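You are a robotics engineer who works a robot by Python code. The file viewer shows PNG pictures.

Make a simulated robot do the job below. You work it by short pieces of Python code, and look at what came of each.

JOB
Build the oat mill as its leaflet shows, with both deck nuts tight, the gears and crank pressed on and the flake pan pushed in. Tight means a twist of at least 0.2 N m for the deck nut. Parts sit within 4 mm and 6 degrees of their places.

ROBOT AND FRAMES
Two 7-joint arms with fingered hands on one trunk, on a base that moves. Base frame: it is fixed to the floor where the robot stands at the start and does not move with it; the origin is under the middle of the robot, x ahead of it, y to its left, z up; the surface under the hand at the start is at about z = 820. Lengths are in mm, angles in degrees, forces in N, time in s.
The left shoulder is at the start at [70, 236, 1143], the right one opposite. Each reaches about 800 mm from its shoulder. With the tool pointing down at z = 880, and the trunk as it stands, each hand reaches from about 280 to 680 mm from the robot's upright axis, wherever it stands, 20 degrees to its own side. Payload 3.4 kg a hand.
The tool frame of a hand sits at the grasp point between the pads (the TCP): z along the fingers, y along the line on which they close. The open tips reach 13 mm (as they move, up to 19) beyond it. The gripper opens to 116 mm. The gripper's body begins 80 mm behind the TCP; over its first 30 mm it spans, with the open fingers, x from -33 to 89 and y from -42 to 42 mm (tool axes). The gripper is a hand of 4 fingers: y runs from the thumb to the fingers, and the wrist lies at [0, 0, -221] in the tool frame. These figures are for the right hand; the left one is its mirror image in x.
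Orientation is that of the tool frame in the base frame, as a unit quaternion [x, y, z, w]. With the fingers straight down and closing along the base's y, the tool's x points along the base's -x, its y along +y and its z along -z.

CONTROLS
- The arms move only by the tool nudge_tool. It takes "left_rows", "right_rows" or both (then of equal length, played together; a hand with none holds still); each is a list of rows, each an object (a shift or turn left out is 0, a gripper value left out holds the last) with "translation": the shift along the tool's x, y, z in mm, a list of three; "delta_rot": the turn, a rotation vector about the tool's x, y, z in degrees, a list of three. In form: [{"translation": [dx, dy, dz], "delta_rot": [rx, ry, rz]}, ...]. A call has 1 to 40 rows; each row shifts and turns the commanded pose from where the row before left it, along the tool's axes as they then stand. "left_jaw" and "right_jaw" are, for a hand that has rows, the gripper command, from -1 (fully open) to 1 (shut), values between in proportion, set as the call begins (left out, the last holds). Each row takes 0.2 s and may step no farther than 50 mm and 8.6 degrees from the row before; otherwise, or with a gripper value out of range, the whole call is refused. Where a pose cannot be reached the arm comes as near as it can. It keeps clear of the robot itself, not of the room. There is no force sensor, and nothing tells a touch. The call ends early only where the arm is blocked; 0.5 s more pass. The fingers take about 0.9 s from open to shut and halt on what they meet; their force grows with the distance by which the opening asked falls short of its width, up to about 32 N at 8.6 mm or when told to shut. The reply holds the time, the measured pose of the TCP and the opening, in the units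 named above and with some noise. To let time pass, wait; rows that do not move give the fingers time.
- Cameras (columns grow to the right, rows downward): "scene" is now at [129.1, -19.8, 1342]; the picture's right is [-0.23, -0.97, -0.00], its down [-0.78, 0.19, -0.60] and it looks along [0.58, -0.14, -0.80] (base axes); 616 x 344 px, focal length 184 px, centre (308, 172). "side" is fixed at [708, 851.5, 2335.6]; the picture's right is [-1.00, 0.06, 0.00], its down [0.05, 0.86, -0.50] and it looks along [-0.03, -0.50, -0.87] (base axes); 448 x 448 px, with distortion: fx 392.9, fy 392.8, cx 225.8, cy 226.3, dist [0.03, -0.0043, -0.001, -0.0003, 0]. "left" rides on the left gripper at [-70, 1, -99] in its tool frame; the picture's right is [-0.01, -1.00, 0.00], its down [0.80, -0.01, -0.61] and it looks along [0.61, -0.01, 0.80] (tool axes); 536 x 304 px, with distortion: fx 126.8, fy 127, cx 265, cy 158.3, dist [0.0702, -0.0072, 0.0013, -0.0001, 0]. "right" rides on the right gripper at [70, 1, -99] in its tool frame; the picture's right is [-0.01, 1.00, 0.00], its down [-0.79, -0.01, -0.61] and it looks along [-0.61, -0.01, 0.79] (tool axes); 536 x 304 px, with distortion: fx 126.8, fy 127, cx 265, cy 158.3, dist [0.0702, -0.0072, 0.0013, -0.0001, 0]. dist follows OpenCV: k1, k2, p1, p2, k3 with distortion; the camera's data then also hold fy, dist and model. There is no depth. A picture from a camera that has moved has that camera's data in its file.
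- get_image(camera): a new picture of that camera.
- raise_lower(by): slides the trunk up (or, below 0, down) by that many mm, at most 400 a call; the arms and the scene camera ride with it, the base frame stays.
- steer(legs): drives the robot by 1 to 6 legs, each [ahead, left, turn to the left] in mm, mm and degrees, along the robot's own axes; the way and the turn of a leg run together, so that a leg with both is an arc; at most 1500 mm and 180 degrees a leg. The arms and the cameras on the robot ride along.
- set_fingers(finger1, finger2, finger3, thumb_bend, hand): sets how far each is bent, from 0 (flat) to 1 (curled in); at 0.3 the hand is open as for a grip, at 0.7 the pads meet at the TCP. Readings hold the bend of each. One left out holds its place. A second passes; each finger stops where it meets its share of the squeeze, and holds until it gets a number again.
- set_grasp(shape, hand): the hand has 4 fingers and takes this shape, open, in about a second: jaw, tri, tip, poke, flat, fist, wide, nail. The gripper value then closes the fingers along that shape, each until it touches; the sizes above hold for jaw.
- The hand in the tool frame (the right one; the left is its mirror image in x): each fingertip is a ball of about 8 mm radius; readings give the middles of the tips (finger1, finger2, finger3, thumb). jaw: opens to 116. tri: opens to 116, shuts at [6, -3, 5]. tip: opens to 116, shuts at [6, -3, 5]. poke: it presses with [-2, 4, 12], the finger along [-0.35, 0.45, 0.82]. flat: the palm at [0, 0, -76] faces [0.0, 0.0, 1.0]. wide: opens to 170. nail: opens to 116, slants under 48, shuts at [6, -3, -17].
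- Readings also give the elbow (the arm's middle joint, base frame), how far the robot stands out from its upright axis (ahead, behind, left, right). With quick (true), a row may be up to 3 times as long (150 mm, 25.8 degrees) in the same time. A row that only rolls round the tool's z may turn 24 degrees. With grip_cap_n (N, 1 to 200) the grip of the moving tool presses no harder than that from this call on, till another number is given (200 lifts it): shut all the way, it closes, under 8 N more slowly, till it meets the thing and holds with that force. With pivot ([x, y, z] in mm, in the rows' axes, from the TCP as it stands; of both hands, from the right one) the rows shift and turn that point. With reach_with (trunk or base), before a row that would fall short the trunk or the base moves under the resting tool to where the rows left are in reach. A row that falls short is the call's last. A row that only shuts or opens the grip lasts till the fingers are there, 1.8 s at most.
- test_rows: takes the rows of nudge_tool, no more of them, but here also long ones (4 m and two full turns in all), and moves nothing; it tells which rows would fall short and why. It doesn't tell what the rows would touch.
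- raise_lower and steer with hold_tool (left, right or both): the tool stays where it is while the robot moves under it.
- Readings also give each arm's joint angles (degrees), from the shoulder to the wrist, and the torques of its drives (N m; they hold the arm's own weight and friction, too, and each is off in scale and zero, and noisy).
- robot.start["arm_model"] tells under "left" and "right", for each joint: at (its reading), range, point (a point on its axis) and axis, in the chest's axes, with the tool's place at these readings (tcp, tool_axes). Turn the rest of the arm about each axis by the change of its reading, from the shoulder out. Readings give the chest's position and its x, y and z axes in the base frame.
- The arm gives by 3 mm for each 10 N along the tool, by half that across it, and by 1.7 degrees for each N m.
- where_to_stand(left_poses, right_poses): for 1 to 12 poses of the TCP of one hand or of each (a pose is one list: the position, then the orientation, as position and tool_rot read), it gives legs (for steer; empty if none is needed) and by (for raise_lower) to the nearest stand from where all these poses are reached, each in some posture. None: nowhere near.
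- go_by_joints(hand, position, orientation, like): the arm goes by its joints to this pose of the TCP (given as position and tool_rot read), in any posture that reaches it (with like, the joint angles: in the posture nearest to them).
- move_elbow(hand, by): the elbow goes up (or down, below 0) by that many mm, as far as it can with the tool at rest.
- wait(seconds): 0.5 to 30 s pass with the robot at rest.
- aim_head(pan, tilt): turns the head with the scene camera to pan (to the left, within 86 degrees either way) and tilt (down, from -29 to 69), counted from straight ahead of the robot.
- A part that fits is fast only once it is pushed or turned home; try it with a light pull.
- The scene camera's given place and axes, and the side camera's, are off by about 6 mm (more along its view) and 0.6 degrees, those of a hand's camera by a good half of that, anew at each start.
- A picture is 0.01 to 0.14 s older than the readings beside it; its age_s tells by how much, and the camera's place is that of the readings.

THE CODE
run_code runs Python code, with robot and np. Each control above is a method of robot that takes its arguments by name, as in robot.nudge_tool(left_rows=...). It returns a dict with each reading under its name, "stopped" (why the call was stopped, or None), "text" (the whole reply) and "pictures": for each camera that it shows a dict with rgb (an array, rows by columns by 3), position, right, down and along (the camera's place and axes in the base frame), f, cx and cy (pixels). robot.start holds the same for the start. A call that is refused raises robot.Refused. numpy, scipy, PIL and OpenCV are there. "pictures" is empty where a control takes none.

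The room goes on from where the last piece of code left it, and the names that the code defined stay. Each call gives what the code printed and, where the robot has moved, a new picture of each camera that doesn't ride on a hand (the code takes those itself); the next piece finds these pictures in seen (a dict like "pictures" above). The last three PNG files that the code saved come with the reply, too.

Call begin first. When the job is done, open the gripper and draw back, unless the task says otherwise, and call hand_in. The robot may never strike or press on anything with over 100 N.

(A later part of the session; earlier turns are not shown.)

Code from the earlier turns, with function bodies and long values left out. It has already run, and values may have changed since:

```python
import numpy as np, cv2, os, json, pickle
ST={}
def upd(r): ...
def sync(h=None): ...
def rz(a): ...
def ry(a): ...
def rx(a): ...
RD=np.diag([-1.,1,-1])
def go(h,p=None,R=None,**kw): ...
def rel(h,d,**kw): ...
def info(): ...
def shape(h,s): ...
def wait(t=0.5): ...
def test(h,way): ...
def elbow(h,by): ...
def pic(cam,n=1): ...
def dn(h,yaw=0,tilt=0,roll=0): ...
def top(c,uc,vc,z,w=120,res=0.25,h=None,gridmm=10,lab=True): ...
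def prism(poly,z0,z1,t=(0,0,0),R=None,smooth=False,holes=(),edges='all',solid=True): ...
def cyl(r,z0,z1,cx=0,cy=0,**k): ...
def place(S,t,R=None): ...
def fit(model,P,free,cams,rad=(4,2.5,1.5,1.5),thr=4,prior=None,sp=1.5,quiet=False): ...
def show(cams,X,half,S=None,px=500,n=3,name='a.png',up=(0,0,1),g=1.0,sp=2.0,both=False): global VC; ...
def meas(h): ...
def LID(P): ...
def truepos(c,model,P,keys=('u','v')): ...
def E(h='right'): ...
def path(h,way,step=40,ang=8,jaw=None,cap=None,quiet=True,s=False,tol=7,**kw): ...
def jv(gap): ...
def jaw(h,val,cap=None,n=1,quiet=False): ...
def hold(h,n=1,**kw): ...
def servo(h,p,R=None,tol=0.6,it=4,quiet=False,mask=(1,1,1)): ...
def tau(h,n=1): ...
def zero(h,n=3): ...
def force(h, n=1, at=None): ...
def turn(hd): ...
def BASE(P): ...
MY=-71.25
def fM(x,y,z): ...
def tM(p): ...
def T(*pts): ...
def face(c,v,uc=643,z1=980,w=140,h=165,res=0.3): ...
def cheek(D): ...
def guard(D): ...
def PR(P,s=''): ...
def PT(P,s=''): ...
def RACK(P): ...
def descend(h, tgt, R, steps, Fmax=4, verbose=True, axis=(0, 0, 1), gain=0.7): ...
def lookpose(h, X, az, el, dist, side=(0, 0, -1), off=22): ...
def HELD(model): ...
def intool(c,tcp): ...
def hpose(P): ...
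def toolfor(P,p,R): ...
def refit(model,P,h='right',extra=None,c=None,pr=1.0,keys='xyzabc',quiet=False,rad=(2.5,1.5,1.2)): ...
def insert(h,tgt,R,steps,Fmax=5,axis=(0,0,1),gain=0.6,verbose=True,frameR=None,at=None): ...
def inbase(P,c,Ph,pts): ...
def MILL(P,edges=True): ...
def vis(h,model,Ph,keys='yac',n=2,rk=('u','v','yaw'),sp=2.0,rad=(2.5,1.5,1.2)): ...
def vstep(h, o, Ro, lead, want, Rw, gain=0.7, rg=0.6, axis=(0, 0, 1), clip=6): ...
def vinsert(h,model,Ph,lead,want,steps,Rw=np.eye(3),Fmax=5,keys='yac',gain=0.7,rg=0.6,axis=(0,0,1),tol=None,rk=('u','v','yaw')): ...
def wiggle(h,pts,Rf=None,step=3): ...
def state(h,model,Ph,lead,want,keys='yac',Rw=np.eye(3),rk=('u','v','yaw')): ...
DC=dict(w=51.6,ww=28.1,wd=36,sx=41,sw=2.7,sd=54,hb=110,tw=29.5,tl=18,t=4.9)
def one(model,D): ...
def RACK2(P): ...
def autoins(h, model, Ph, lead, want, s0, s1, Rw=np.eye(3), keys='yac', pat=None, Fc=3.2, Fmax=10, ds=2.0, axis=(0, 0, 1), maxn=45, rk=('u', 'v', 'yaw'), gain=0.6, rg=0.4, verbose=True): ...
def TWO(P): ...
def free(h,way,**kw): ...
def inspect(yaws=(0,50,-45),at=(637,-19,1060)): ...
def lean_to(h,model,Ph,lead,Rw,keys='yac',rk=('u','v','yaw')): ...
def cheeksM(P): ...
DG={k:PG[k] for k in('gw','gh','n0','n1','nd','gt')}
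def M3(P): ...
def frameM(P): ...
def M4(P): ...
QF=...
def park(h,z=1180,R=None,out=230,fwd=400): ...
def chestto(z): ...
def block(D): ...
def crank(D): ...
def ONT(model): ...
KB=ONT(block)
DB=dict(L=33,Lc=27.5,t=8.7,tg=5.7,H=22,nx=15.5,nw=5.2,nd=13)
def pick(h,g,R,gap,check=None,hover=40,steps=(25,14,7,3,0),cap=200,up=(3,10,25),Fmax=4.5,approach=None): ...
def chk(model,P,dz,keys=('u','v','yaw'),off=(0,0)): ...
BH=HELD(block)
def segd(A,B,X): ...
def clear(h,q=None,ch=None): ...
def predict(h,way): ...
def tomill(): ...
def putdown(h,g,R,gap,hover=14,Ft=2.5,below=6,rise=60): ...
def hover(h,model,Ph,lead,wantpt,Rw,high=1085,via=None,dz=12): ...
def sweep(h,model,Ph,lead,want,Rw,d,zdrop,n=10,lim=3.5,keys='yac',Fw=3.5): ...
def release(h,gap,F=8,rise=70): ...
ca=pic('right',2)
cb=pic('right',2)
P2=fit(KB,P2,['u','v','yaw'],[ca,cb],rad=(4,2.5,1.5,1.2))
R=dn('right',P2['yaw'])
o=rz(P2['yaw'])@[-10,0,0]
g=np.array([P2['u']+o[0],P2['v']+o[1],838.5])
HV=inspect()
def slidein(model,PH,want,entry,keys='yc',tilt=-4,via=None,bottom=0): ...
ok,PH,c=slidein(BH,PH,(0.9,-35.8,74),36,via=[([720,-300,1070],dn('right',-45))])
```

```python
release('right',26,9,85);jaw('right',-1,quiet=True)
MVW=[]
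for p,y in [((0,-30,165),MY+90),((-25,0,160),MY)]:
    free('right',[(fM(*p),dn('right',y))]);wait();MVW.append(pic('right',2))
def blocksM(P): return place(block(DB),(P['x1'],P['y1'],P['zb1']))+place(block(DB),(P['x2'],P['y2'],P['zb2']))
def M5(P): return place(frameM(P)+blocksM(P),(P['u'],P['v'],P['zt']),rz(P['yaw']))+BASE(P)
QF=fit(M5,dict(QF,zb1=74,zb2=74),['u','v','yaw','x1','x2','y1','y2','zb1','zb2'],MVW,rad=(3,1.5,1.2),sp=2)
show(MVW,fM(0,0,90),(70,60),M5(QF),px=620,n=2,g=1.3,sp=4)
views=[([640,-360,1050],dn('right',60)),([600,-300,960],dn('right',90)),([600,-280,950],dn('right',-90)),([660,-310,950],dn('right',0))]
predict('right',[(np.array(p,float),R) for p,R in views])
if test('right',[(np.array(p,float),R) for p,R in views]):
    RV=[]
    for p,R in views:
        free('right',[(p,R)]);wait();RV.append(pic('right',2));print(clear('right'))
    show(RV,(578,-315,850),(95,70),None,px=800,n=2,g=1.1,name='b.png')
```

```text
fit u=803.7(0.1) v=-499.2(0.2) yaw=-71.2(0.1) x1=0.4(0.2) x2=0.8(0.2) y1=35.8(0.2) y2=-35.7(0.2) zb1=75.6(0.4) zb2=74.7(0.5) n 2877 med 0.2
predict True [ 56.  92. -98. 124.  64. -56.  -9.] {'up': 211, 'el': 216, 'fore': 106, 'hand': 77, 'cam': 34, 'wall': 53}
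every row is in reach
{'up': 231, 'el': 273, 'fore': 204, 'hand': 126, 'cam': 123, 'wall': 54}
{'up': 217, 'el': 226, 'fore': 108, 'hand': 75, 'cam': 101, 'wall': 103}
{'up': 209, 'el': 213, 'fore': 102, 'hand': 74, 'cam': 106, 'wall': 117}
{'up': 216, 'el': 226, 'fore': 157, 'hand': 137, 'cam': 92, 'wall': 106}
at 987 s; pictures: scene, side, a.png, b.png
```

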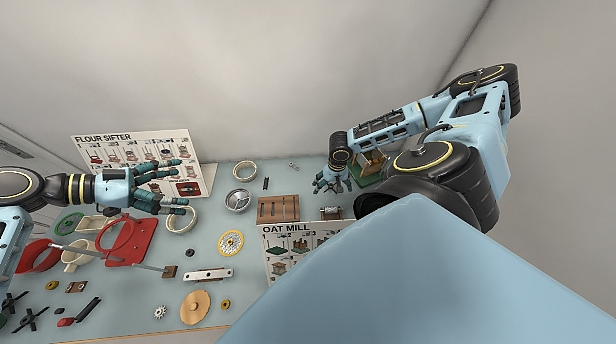

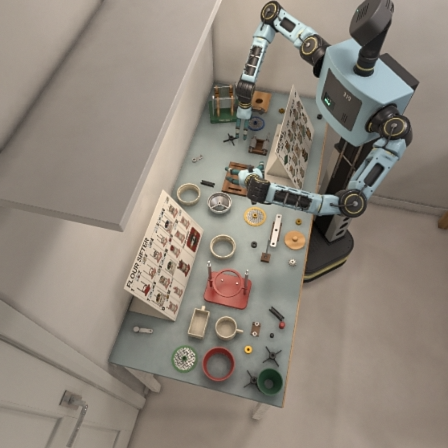

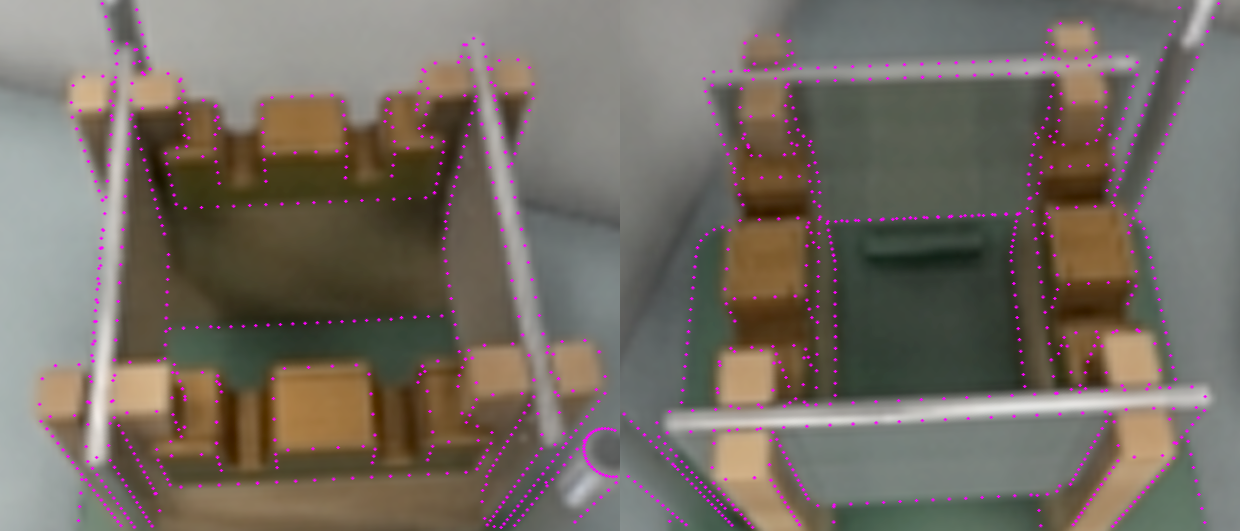

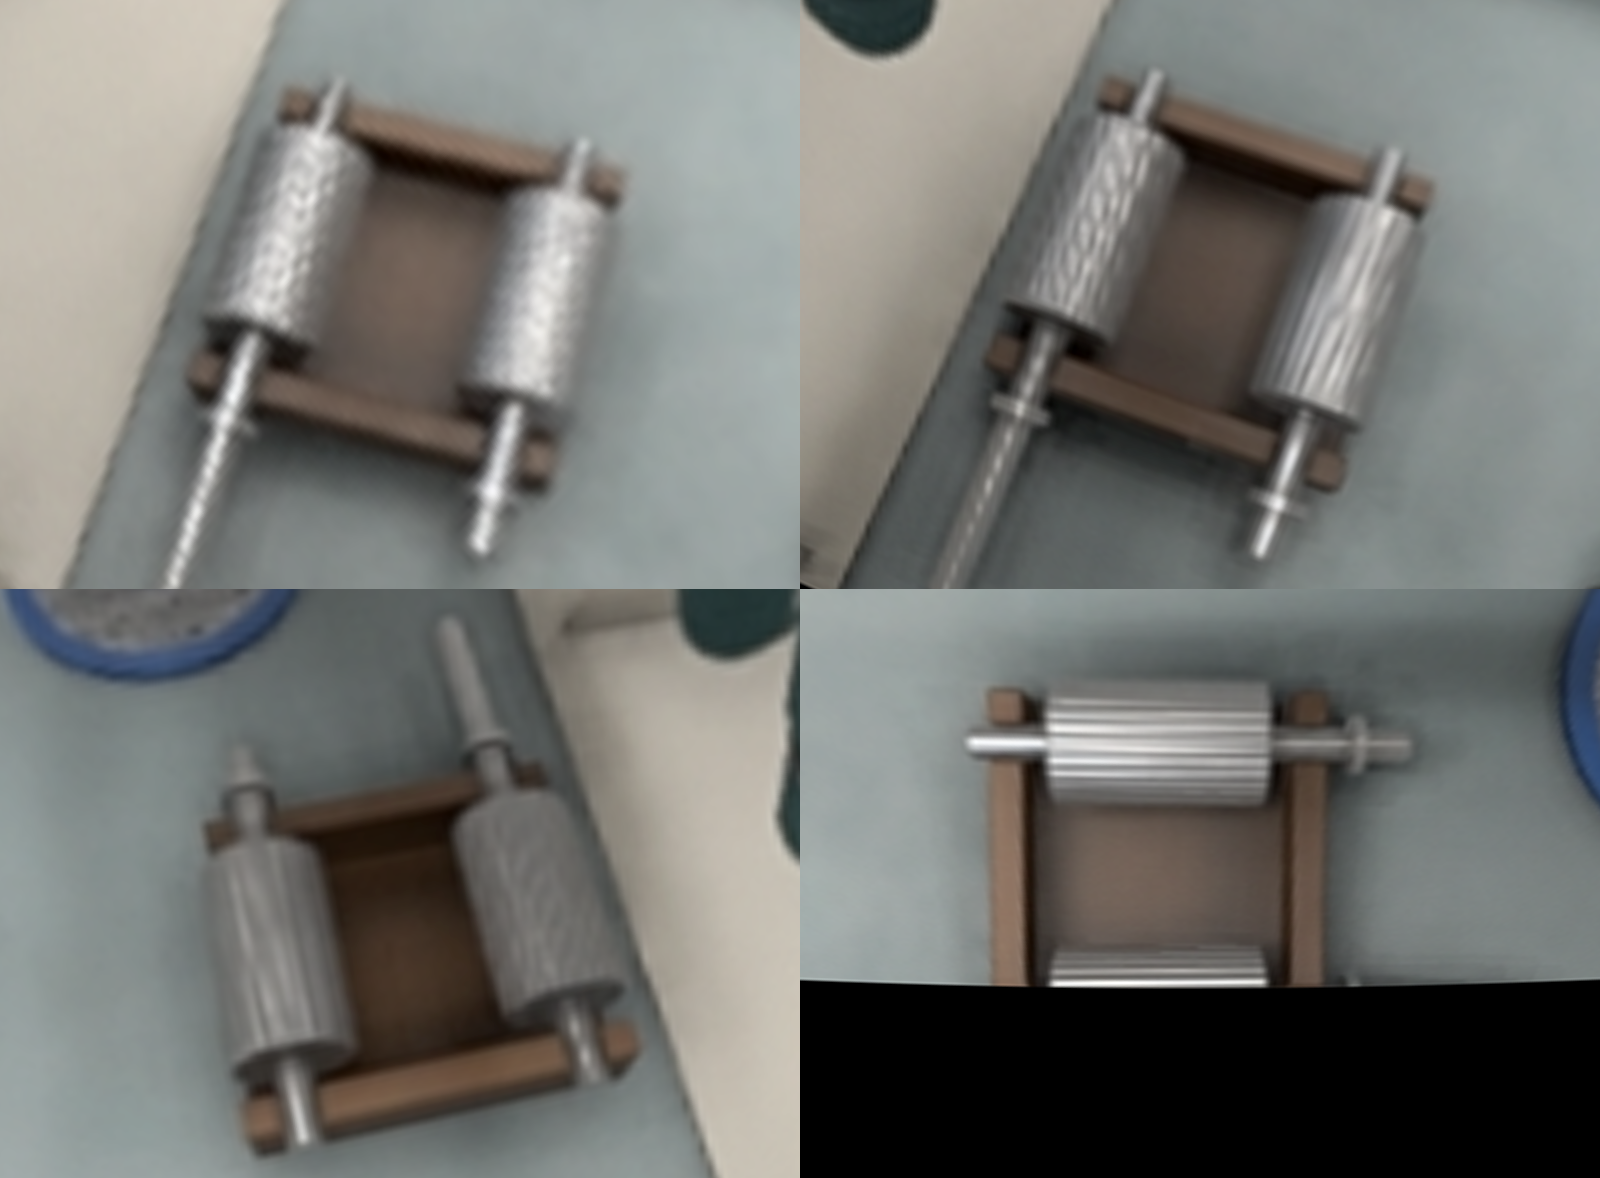

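```python
import inspect as _ins
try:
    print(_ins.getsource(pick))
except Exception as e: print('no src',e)
import dis
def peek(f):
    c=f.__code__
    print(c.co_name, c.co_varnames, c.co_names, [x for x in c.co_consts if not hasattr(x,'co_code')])
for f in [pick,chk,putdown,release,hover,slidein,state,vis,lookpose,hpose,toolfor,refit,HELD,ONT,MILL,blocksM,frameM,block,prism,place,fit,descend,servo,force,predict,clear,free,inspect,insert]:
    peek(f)
print(DB)
print([ (type(c), c['position'].round(0), c['along'].round(2)) for c in RV])
show(RV,[577,-310,850],90,None,px=600,n=2)
```

```text
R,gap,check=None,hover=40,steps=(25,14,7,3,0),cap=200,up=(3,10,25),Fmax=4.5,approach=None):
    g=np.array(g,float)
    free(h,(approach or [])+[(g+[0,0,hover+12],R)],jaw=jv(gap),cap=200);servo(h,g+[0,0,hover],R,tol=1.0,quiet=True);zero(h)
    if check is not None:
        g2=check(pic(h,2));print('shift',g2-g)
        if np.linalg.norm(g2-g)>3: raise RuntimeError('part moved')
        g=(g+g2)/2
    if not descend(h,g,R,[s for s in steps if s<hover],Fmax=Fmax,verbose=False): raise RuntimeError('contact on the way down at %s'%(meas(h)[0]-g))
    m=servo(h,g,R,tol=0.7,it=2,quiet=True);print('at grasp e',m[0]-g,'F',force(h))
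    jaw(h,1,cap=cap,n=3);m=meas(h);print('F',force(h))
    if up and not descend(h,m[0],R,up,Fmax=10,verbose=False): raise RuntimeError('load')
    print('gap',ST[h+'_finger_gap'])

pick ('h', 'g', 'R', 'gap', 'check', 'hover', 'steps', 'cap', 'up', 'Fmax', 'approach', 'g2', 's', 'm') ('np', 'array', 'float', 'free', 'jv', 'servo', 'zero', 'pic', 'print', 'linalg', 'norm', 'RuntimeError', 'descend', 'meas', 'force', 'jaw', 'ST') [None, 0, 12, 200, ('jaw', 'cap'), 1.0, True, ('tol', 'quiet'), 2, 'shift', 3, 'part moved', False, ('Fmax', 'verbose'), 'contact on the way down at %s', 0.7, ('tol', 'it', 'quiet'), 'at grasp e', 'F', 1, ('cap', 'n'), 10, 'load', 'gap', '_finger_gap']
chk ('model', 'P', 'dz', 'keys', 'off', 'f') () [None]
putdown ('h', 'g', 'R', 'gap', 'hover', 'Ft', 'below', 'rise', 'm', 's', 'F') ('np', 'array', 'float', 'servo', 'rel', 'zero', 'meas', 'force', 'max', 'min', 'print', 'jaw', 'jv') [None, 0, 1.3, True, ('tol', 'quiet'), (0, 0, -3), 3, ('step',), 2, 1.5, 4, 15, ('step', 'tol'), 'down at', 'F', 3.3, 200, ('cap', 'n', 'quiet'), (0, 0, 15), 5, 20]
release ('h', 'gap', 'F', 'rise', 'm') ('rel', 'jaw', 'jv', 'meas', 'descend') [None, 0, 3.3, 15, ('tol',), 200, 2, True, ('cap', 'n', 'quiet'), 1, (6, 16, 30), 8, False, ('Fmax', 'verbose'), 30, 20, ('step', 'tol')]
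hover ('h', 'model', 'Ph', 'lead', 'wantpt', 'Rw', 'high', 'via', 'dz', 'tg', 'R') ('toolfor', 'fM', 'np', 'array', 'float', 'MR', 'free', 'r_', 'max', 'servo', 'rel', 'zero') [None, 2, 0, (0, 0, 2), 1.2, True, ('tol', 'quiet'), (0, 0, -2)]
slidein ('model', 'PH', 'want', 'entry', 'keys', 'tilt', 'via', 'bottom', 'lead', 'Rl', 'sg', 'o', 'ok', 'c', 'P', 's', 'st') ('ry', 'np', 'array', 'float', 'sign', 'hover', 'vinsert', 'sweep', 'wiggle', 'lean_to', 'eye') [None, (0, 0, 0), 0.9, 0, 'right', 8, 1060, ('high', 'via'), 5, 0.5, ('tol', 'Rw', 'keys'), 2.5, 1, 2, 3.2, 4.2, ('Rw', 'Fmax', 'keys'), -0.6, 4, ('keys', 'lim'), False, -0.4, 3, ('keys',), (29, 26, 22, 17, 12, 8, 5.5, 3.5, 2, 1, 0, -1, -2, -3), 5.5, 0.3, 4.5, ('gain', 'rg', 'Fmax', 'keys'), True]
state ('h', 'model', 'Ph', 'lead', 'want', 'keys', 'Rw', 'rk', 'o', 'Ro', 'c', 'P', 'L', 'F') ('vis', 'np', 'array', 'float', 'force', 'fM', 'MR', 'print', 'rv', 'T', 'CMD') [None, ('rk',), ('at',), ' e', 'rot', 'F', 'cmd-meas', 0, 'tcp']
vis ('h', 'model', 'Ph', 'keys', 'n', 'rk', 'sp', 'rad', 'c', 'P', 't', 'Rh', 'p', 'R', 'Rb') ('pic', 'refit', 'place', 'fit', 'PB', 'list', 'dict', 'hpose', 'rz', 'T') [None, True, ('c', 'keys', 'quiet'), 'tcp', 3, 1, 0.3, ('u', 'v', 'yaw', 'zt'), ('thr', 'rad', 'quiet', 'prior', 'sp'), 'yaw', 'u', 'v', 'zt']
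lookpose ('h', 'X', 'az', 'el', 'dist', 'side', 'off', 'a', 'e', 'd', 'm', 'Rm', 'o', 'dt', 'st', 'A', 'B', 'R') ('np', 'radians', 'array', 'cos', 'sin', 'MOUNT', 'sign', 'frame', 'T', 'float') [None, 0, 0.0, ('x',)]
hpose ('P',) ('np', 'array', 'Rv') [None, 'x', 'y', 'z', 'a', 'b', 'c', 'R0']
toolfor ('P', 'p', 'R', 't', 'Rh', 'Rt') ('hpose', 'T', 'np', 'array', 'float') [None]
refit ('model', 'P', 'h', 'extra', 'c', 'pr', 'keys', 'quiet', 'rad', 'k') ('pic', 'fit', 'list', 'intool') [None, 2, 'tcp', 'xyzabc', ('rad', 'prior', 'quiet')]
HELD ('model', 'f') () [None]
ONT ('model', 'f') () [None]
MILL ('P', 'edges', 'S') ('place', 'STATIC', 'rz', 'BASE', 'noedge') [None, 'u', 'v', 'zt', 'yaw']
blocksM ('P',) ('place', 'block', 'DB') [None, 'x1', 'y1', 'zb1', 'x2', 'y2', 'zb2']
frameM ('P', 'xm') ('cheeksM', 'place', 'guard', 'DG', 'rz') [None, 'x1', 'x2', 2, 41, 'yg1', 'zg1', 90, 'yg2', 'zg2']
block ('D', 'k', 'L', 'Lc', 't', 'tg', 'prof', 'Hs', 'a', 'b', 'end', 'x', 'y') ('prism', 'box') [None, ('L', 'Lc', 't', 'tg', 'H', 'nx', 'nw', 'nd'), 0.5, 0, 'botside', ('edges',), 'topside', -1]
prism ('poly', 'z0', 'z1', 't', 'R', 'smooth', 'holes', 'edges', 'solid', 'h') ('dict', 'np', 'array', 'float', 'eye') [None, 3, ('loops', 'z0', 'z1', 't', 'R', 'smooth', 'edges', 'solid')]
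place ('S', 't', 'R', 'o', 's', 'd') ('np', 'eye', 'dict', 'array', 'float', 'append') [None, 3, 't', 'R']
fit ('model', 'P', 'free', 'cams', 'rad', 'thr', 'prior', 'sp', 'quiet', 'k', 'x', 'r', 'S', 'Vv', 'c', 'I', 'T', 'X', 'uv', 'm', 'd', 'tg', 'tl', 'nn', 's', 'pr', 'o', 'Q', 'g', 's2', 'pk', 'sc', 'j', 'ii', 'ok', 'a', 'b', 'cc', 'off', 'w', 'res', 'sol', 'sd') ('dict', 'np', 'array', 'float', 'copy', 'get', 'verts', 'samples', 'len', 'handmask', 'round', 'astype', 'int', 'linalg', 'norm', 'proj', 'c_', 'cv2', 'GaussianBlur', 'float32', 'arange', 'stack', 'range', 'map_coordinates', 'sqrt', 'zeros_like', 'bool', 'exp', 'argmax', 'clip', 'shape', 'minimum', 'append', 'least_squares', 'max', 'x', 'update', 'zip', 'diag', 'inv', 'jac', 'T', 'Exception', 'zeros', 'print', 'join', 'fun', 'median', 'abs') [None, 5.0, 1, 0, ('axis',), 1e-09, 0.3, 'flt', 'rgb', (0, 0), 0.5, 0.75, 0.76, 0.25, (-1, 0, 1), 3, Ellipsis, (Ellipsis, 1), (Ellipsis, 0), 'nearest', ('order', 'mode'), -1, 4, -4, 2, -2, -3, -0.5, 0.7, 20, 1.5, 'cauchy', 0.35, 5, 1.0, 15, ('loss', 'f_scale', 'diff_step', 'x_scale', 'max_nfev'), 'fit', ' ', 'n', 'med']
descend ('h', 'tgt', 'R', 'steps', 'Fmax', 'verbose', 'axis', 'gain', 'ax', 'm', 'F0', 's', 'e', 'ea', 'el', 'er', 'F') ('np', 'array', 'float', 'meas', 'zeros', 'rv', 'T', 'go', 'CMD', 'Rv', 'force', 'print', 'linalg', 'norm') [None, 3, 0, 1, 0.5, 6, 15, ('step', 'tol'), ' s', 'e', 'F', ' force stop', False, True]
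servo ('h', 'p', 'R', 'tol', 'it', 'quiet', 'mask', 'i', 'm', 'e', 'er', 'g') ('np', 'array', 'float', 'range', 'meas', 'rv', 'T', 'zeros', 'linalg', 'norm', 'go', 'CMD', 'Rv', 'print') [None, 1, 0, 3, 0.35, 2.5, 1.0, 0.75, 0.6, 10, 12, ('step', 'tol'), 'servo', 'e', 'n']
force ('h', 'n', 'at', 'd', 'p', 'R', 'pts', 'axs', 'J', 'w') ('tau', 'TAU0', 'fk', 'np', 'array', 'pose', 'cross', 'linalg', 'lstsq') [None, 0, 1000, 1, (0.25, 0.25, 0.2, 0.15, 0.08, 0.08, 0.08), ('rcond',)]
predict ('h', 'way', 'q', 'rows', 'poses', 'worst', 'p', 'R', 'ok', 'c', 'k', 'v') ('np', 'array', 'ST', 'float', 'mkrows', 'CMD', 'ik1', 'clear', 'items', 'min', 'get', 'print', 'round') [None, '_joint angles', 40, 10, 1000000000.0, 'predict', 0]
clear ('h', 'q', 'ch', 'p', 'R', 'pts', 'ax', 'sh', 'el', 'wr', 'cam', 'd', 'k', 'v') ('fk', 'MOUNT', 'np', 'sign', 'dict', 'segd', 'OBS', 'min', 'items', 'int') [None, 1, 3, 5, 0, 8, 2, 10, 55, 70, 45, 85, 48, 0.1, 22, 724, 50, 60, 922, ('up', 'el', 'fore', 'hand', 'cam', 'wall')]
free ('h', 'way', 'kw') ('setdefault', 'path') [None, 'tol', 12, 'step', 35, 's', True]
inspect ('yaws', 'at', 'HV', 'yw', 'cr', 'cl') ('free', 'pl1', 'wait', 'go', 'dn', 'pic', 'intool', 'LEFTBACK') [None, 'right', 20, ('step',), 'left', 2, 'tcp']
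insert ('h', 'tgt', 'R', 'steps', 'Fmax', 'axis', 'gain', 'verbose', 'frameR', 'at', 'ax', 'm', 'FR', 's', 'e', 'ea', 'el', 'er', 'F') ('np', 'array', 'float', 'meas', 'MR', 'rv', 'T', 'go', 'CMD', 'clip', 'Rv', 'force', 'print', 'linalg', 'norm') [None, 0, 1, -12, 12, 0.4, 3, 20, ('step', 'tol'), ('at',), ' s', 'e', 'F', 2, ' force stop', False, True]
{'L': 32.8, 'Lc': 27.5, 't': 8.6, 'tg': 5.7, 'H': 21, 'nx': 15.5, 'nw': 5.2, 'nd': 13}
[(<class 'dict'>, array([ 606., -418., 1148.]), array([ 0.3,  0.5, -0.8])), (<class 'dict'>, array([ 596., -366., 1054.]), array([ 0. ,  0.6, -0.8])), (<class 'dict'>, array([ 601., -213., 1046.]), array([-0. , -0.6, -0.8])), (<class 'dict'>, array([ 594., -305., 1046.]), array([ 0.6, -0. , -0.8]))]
at 987 s; pictures: a.png
```

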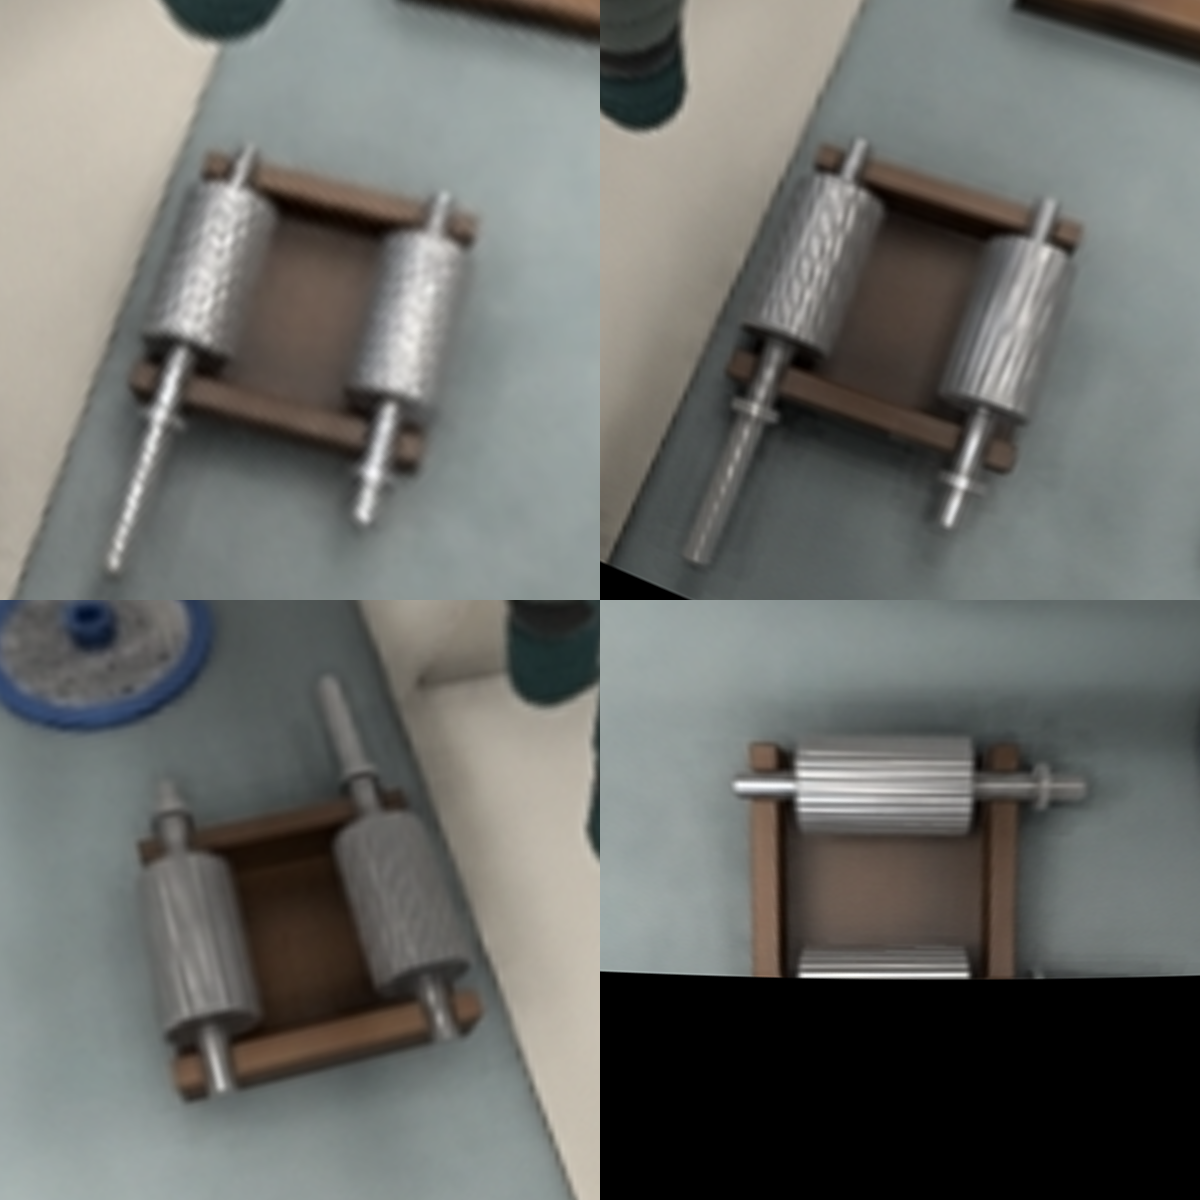

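```python
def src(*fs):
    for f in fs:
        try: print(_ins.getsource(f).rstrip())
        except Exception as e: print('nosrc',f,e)
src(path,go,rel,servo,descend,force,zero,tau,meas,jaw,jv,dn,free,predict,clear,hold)
```

```text
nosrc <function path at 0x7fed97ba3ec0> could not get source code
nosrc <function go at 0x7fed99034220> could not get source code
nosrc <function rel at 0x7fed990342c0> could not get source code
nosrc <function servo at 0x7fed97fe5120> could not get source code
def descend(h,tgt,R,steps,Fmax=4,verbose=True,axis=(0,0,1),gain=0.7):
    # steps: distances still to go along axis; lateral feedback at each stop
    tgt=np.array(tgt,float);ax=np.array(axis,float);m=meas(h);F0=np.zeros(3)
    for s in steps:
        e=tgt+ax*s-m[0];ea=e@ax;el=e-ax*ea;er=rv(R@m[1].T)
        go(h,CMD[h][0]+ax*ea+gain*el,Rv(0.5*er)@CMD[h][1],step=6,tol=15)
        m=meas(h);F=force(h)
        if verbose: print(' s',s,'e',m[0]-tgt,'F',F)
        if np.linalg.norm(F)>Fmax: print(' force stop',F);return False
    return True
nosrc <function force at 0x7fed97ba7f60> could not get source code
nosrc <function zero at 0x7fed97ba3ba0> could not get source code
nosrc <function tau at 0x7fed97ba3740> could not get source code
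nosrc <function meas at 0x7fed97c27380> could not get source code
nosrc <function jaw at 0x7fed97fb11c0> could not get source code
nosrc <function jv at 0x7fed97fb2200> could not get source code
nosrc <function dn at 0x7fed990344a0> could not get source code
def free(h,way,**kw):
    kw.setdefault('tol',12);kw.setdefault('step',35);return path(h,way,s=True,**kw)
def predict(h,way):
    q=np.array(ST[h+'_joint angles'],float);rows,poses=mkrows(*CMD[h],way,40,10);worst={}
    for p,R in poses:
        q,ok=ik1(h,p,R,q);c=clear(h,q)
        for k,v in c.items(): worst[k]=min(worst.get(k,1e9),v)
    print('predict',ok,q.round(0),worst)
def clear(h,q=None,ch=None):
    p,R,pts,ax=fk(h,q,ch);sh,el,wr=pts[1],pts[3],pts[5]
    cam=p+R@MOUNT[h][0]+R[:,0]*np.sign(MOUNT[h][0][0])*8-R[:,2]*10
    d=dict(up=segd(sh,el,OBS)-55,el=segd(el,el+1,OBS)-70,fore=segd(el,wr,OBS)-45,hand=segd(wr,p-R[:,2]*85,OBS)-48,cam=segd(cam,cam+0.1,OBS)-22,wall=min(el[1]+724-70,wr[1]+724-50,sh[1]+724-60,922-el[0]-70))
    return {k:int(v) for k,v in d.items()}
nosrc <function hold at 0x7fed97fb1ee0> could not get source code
at 987 s; pictures: none, as the robot has not moved
```

```python
STATIC=frameM(QF)+blocksM(QF)
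def roller(D,Le):
    S=cyl(D['rb'],-D['Lb'],D['Lb'])+cyl(D['rs'],D['Lb'],D['Ls'])+cyl(D['rs'],-D['Lc'],-D['Lb'])+cyl(D['rc'],-D['Lc']-D['tc'],-D['Lc'])+cyl(D['rs'],-Le,-D['Lc']-D['tc'])
    return place(S,(0,0,0),rx(-90))
def RO2(P):
    return place(roller(P,P['Le1']),(P['u1'],P['v1'],P['z']),rz(P['a1']))+place(roller(P,P['Le2']),(P['u2'],P['v2'],P['z']),rz(P['a2']))
PRo=dict(rb=15,Lb=26,rs=4,Ls=45,Lc=46,tc=2.5,rc=7,Le1=97,Le2=60,u1=543,v1=-300,u2=612,v2=-300,z=850,a1=0,a2=0)
show(RV,[577,-310,850],90,RO2(PRo),px=600,n=2)
```

```text
Traceback (most recent call last):
  File "code102", line 8, in <module>
    show(RV,[577,-310,850],90,RO2(PRo),px=600,n=2)
                              ~~~^^^^^
  File "code102", line 6, in RO2
    return place(roller(P,P['Le1']),(P['u1'],P['v1'],P['z']),rz(P['a1']))+place(roller(P,P['Le2']),(P['u2'],P['v2'],P['z']),rz(P['a2']))
                 ~~~~~~^^^^^^^^^^^^
  File "code102", line 3, in roller
    S=cyl(D['rb'],-D['Lb'],D['Lb'])+cyl(D['rs'],D['Lb'],D['Ls'])+cyl(D['rs'],-D['Lc'],-D['Lb'])+cyl(D['rc'],-D['Lc']-D['tc'],-D['Lc'])+cyl(D['rs'],-Le,-D['Lc']-D['tc'])
      ~~~~~~~~~~~~~~~~~~~~~~~~~~~~~^~~~~~~~~~~~~~~~~~~~~~~~~~~~~
TypeError: unsupported operand type(s) for +: 'dict' and 'dict'
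at 987 s; pictures: none, as the robot has not moved
```

```python
def roller(D,Le):
    S=[cyl(D['rb'],-D['Lb'],D['Lb']),cyl(D['rs'],D['Lb'],D['Ls']),cyl(D['rs'],-D['Lc'],-D['Lb']),cyl(D['rc'],-D['Lc']-D['tc'],-D['Lc']),cyl(D['rs'],-Le,-D['Lc']-D['tc'])]
    return place(S,(0,0,0),rx(-90))
print({k:(v if k!='loops' else '') for k,v in cyl(1,0,1).items()})
P1=fit(RO2,PRo,['u1','v1','u2','v2','z','a1','a2'],RV,rad=(6,4,2.5))
P1=fit(RO2,P1,['u1','v1','u2','v2','z','a1','a2','rb','Lb','Ls','Lc','Le1','Le2','rs','rc'],RV,rad=(4,2.5,1.5,1.5))
show(RV,[577,-310,850],80,RO2(P1),px=700,n=2)
```

```text
{'loops': '', 'z0': 0, 'z1': 1, 't': array([0., 0., 0.]), 'R': array([[1., 0., 0.],
       [0., 1., 0.],
       [0., 0., 1.]]), 'smooth': True, 'edges': 'all', 'solid': True}
fit u1=539.9(0.2) v1=-304.2(0.2) u2=611.8(0.2) v2=-306.4(0.1) z=840.2(0.4) a1=3.2(0.2) a2=-0.1(0.3) n 2510 med 0.48
fit u1=540.1(0.3) v1=-304.9(0.3) u2=611.3(0.1) v2=-305.0(0.3) z=842.3(0.5) a1=4.2(0.3) a2=-0.5(0.2) rb=14.5(0.2) Lb=24.8(0.2) Ls=42.6(0.4) Lc=48.1(0.3) Le1=94.0(0.3) Le2=61.7(0.3) rs=1.7(0.1) rc=3.5(0.4) n 2386 med 0.28
at 987 s; pictures: a.png
```

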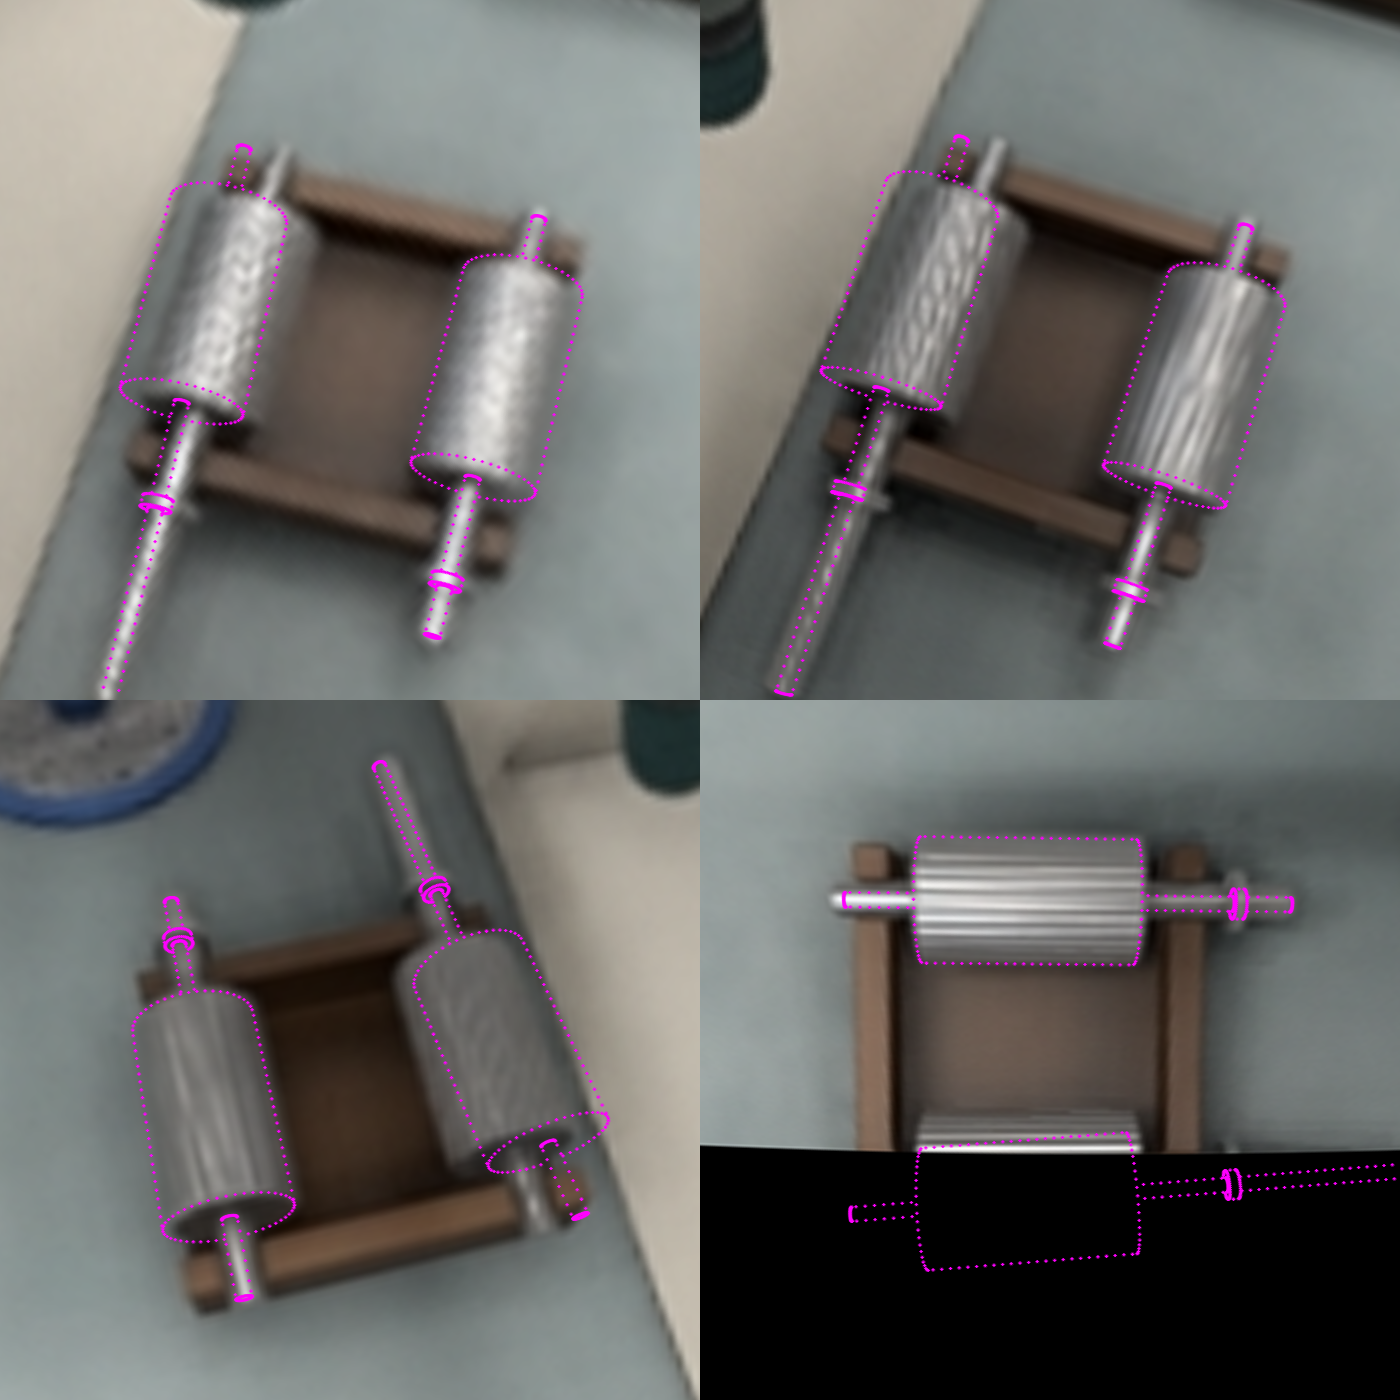

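```python
P1.update(u1=547,a1=-0.5,rs=4,rc=7,Ls=45,z=842)
P1=fit(RO2,P1,['u1','v1','u2','v2','z','a1','a2'],RV,rad=(2.5,1.5,1.2))
P1=fit(RO2,P1,['u1','v1','u2','v2','z','a1','a2','rb','Lb','Ls','Lc','Le1','Le2'],RV,rad=(2.5,1.5,1.2))
show(RV,[577,-315,842],80,RO2(P1),px=700,n=2)
```

```text
fit u1=545.7(0.2) v1=-304.7(0.1) u2=611.8(0.2) v2=-304.9(0.1) z=840.2(0.4) a1=-0.0(0.2) a2=-0.1(0.3) n 2005 med 0.22
fit u1=545.4(0.2) v1=-305.8(0.2) u2=611.9(0.2) v2=-305.8(0.2) z=839.7(0.4) a1=0.1(0.2) a2=-0.2(0.3) rb=14.7(0.1) Lb=25.7(0.2) Ls=44.9(0.4) Lc=47.1(0.2) Le1=92.9(0.3) Le2=60.9(0.3) n 2066 med 0.2
at 987 s; pictures: a.png
```

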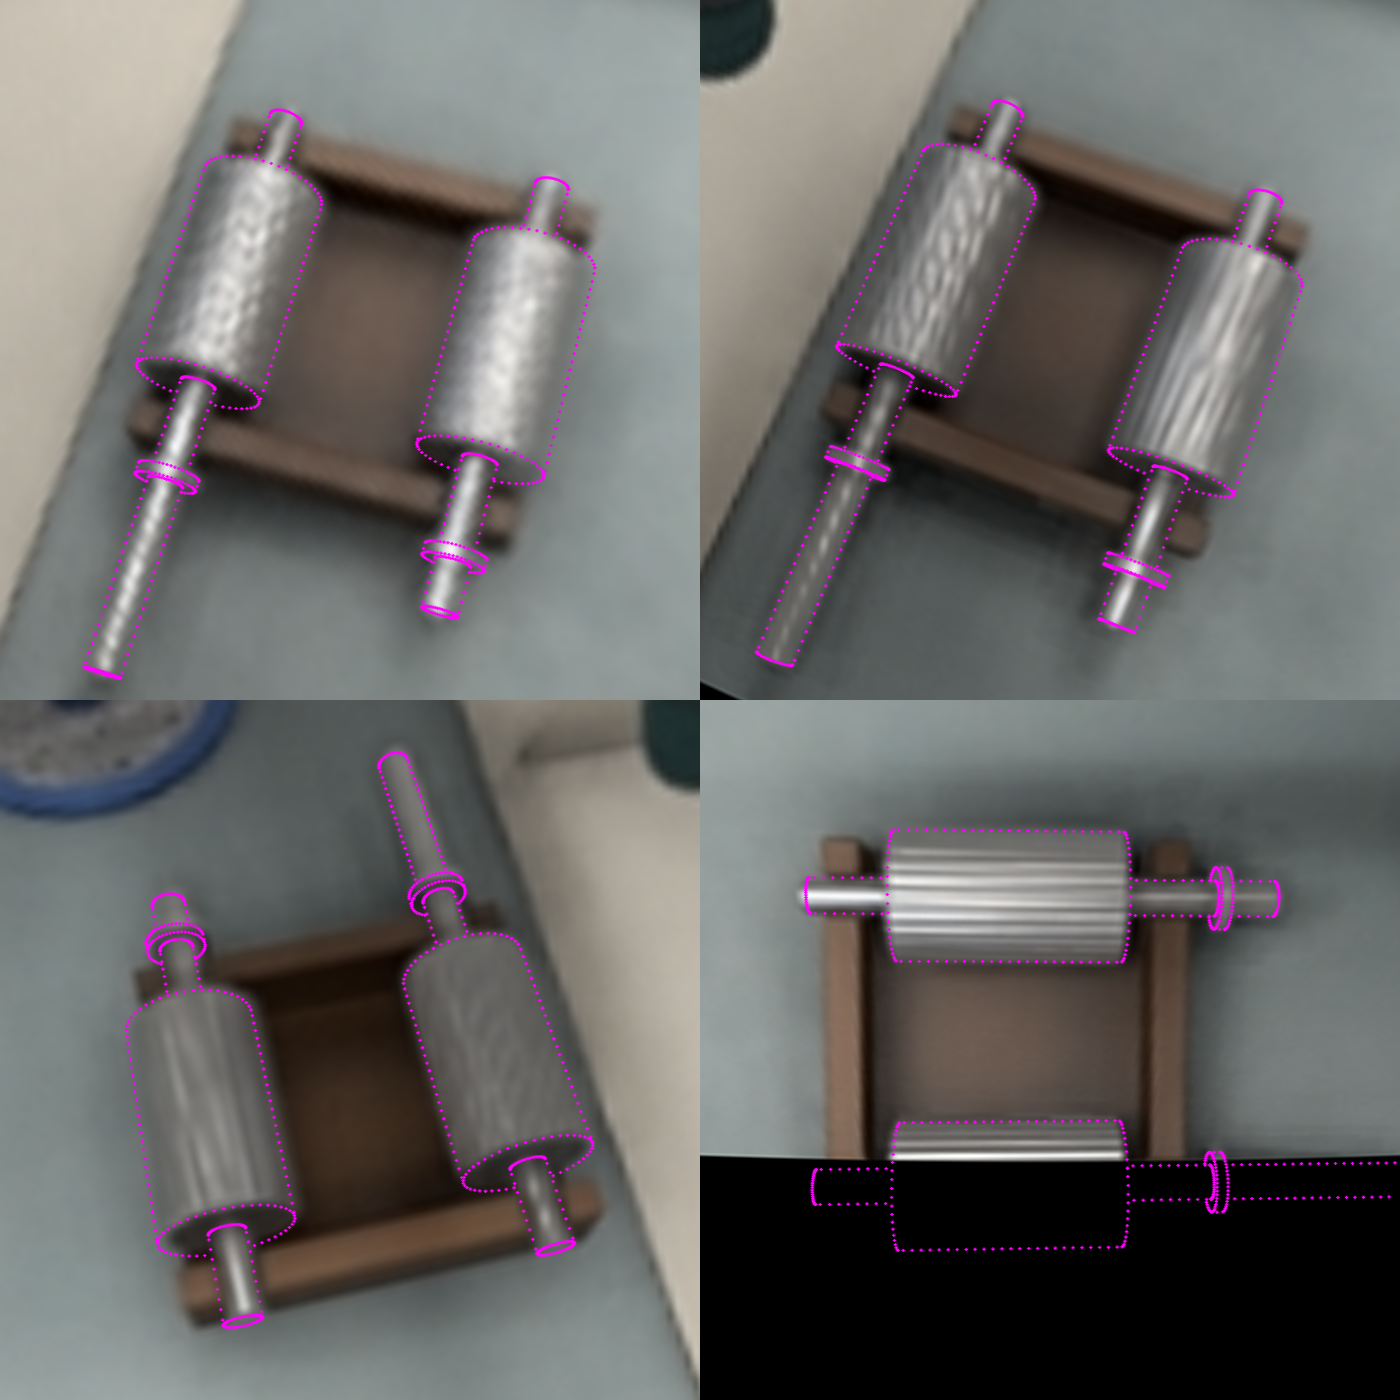

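```python
DRo=dict(P1);print(DG,DC)
print({k:v for k,v in ST.items() if k.startswith('right')})
info()
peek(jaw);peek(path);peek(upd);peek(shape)
for g in (116,106,100,30,8): print(g,jv(g))
import inspect as _i
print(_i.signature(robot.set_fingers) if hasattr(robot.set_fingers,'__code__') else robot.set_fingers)
```

```text
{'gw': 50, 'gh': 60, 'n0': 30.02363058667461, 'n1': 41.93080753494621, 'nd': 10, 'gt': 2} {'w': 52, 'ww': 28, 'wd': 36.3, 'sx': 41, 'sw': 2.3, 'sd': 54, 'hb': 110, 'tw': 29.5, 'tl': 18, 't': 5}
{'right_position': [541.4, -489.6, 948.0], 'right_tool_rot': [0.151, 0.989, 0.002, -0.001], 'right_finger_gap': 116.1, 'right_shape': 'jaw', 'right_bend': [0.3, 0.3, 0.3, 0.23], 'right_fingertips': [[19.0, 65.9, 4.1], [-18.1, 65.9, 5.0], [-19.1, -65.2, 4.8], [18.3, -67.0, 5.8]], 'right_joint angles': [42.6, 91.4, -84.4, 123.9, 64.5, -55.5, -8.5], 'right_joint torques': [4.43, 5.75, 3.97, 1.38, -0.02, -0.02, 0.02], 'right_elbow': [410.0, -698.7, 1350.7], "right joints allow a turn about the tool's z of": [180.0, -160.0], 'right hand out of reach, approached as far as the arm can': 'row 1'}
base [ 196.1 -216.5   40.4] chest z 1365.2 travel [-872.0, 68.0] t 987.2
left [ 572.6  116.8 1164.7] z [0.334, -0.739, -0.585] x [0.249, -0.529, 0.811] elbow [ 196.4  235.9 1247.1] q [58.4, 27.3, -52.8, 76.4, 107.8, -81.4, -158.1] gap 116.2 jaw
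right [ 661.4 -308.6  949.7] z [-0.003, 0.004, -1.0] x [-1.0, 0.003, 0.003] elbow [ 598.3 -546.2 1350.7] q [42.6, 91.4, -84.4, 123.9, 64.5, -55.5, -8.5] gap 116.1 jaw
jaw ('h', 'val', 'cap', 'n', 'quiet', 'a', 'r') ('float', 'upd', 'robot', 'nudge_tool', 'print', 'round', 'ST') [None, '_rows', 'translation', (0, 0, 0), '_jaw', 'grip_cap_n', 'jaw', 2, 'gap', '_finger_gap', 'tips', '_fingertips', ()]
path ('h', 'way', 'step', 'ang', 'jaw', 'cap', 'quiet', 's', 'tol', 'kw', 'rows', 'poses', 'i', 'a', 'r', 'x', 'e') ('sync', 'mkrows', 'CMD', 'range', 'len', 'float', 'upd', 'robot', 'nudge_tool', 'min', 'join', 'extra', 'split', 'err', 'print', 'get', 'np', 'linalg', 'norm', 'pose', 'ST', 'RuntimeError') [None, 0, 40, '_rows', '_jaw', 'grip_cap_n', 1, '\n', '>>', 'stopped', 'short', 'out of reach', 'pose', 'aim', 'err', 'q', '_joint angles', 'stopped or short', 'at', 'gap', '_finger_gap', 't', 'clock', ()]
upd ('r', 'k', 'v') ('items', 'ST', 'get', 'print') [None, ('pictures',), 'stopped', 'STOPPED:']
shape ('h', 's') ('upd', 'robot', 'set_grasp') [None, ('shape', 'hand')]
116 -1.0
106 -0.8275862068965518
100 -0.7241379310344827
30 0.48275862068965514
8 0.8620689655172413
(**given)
at 987 s; pictures: none, as the robot has not moved
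```

```python
DRo.update(rb=14.8,Lb=25.8,Ls=45.3,Lc=47.1,Le1=93,Le2=61)
RS=lambda P:roller(DRo,DRo['Le2']);RL=lambda P:roller(DRo,DRo['Le1'])
Prs=dict(u=611.9,v=-305.8,z=839.8,yaw=0);Prl=dict(u=545.5,v=-305.8,z=839.8,yaw=0)
mid=(DRo['Ls']-DRo['Le2'])/2
g=np.array([Prs['u']-19,Prs['v']+mid,844.8]);R=dn('right',0)
predict('right',[(g+[0,0,50],R),(g,R)])
free('right',[(g+[0,0,50],R)],jaw=-1,cap=200);servo('right',g+[0,0,35],R,tol=1.0);zero('right')
c=pic('right',2)
Q=fit(ONT(RS),Prs,['u','v','yaw'],[c],rad=(3,2,1.2))
show([c],[600,-312,840],80,ONT(RS)(Q),px=900,n=1)
```

```text
predict True [ 33.  78. -94. 116.  42. -46.  10.] {'up': 182, 'el': 176, 'fore': 73, 'hand': 70, 'cam': 57, 'wall': 109}
servo right [ 594.7 -313.9  879.9] e [-1.8  0.2 -0.1] [0.3 0.2 0.2] n 4
fit u=611.6(0.2) v=-305.7(0.2) yaw=-0.2(0.4) n 276 med 0.17
at 993 s; pictures: scene, side, a.png
```

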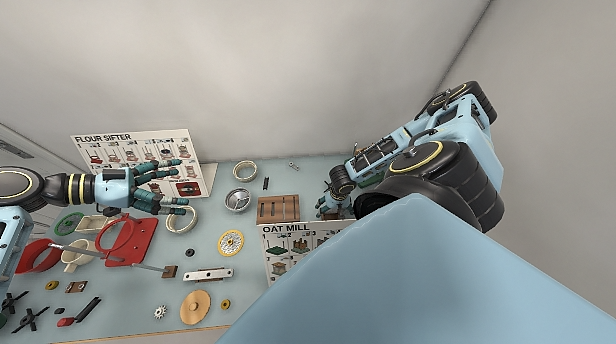

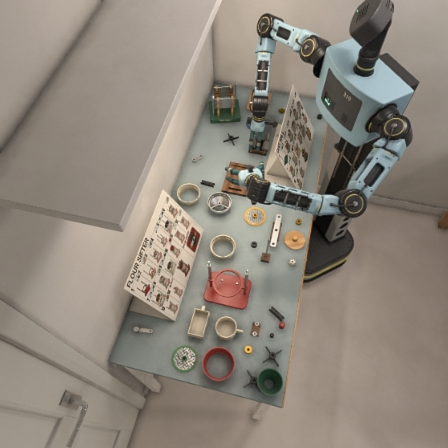

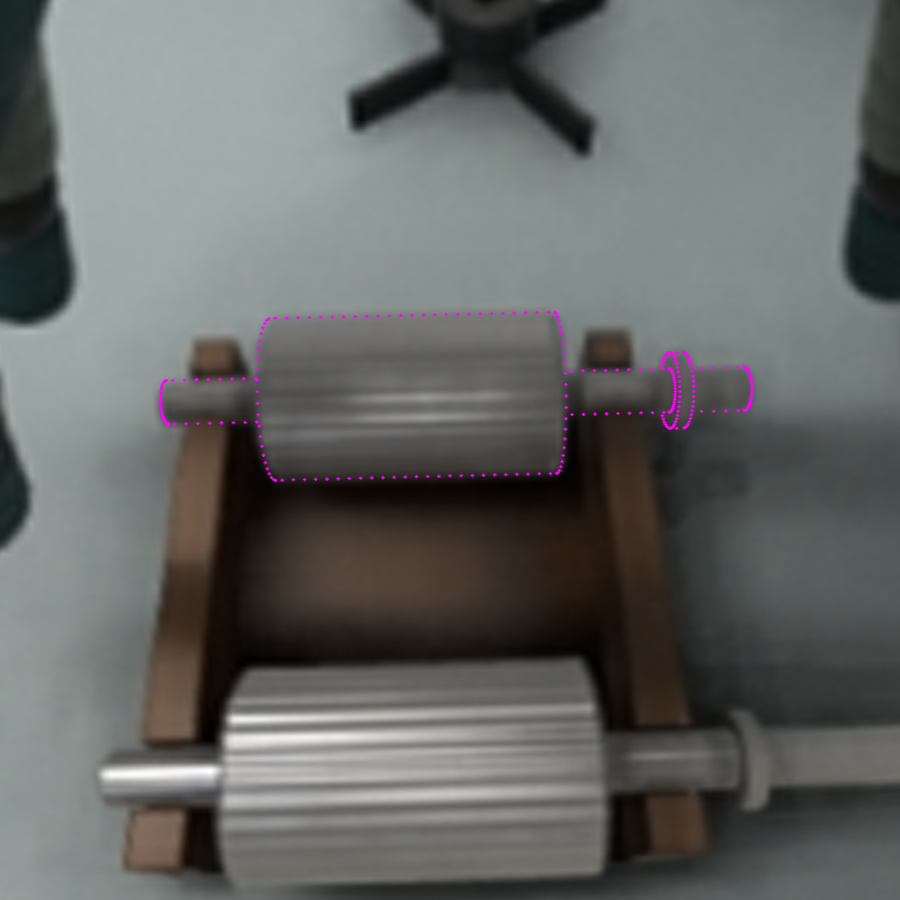

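```python
c=pic('right',4)
a=top(c,545.5,-372,843,w=80,res=0.1,h=40,gridmm=0) if False else None
show([c,c,RV[1],RV[1]],[545.5,-374,840],32,None,px=600,n=2,name='a.png',g=1.2)
show([c,RV[1],RV[2],RV[3]],[611.8,-355,840],20,None,px=500,n=2,name='b.png',g=1.2)
```

```text
at 993 s; pictures: a.png, b.png
```

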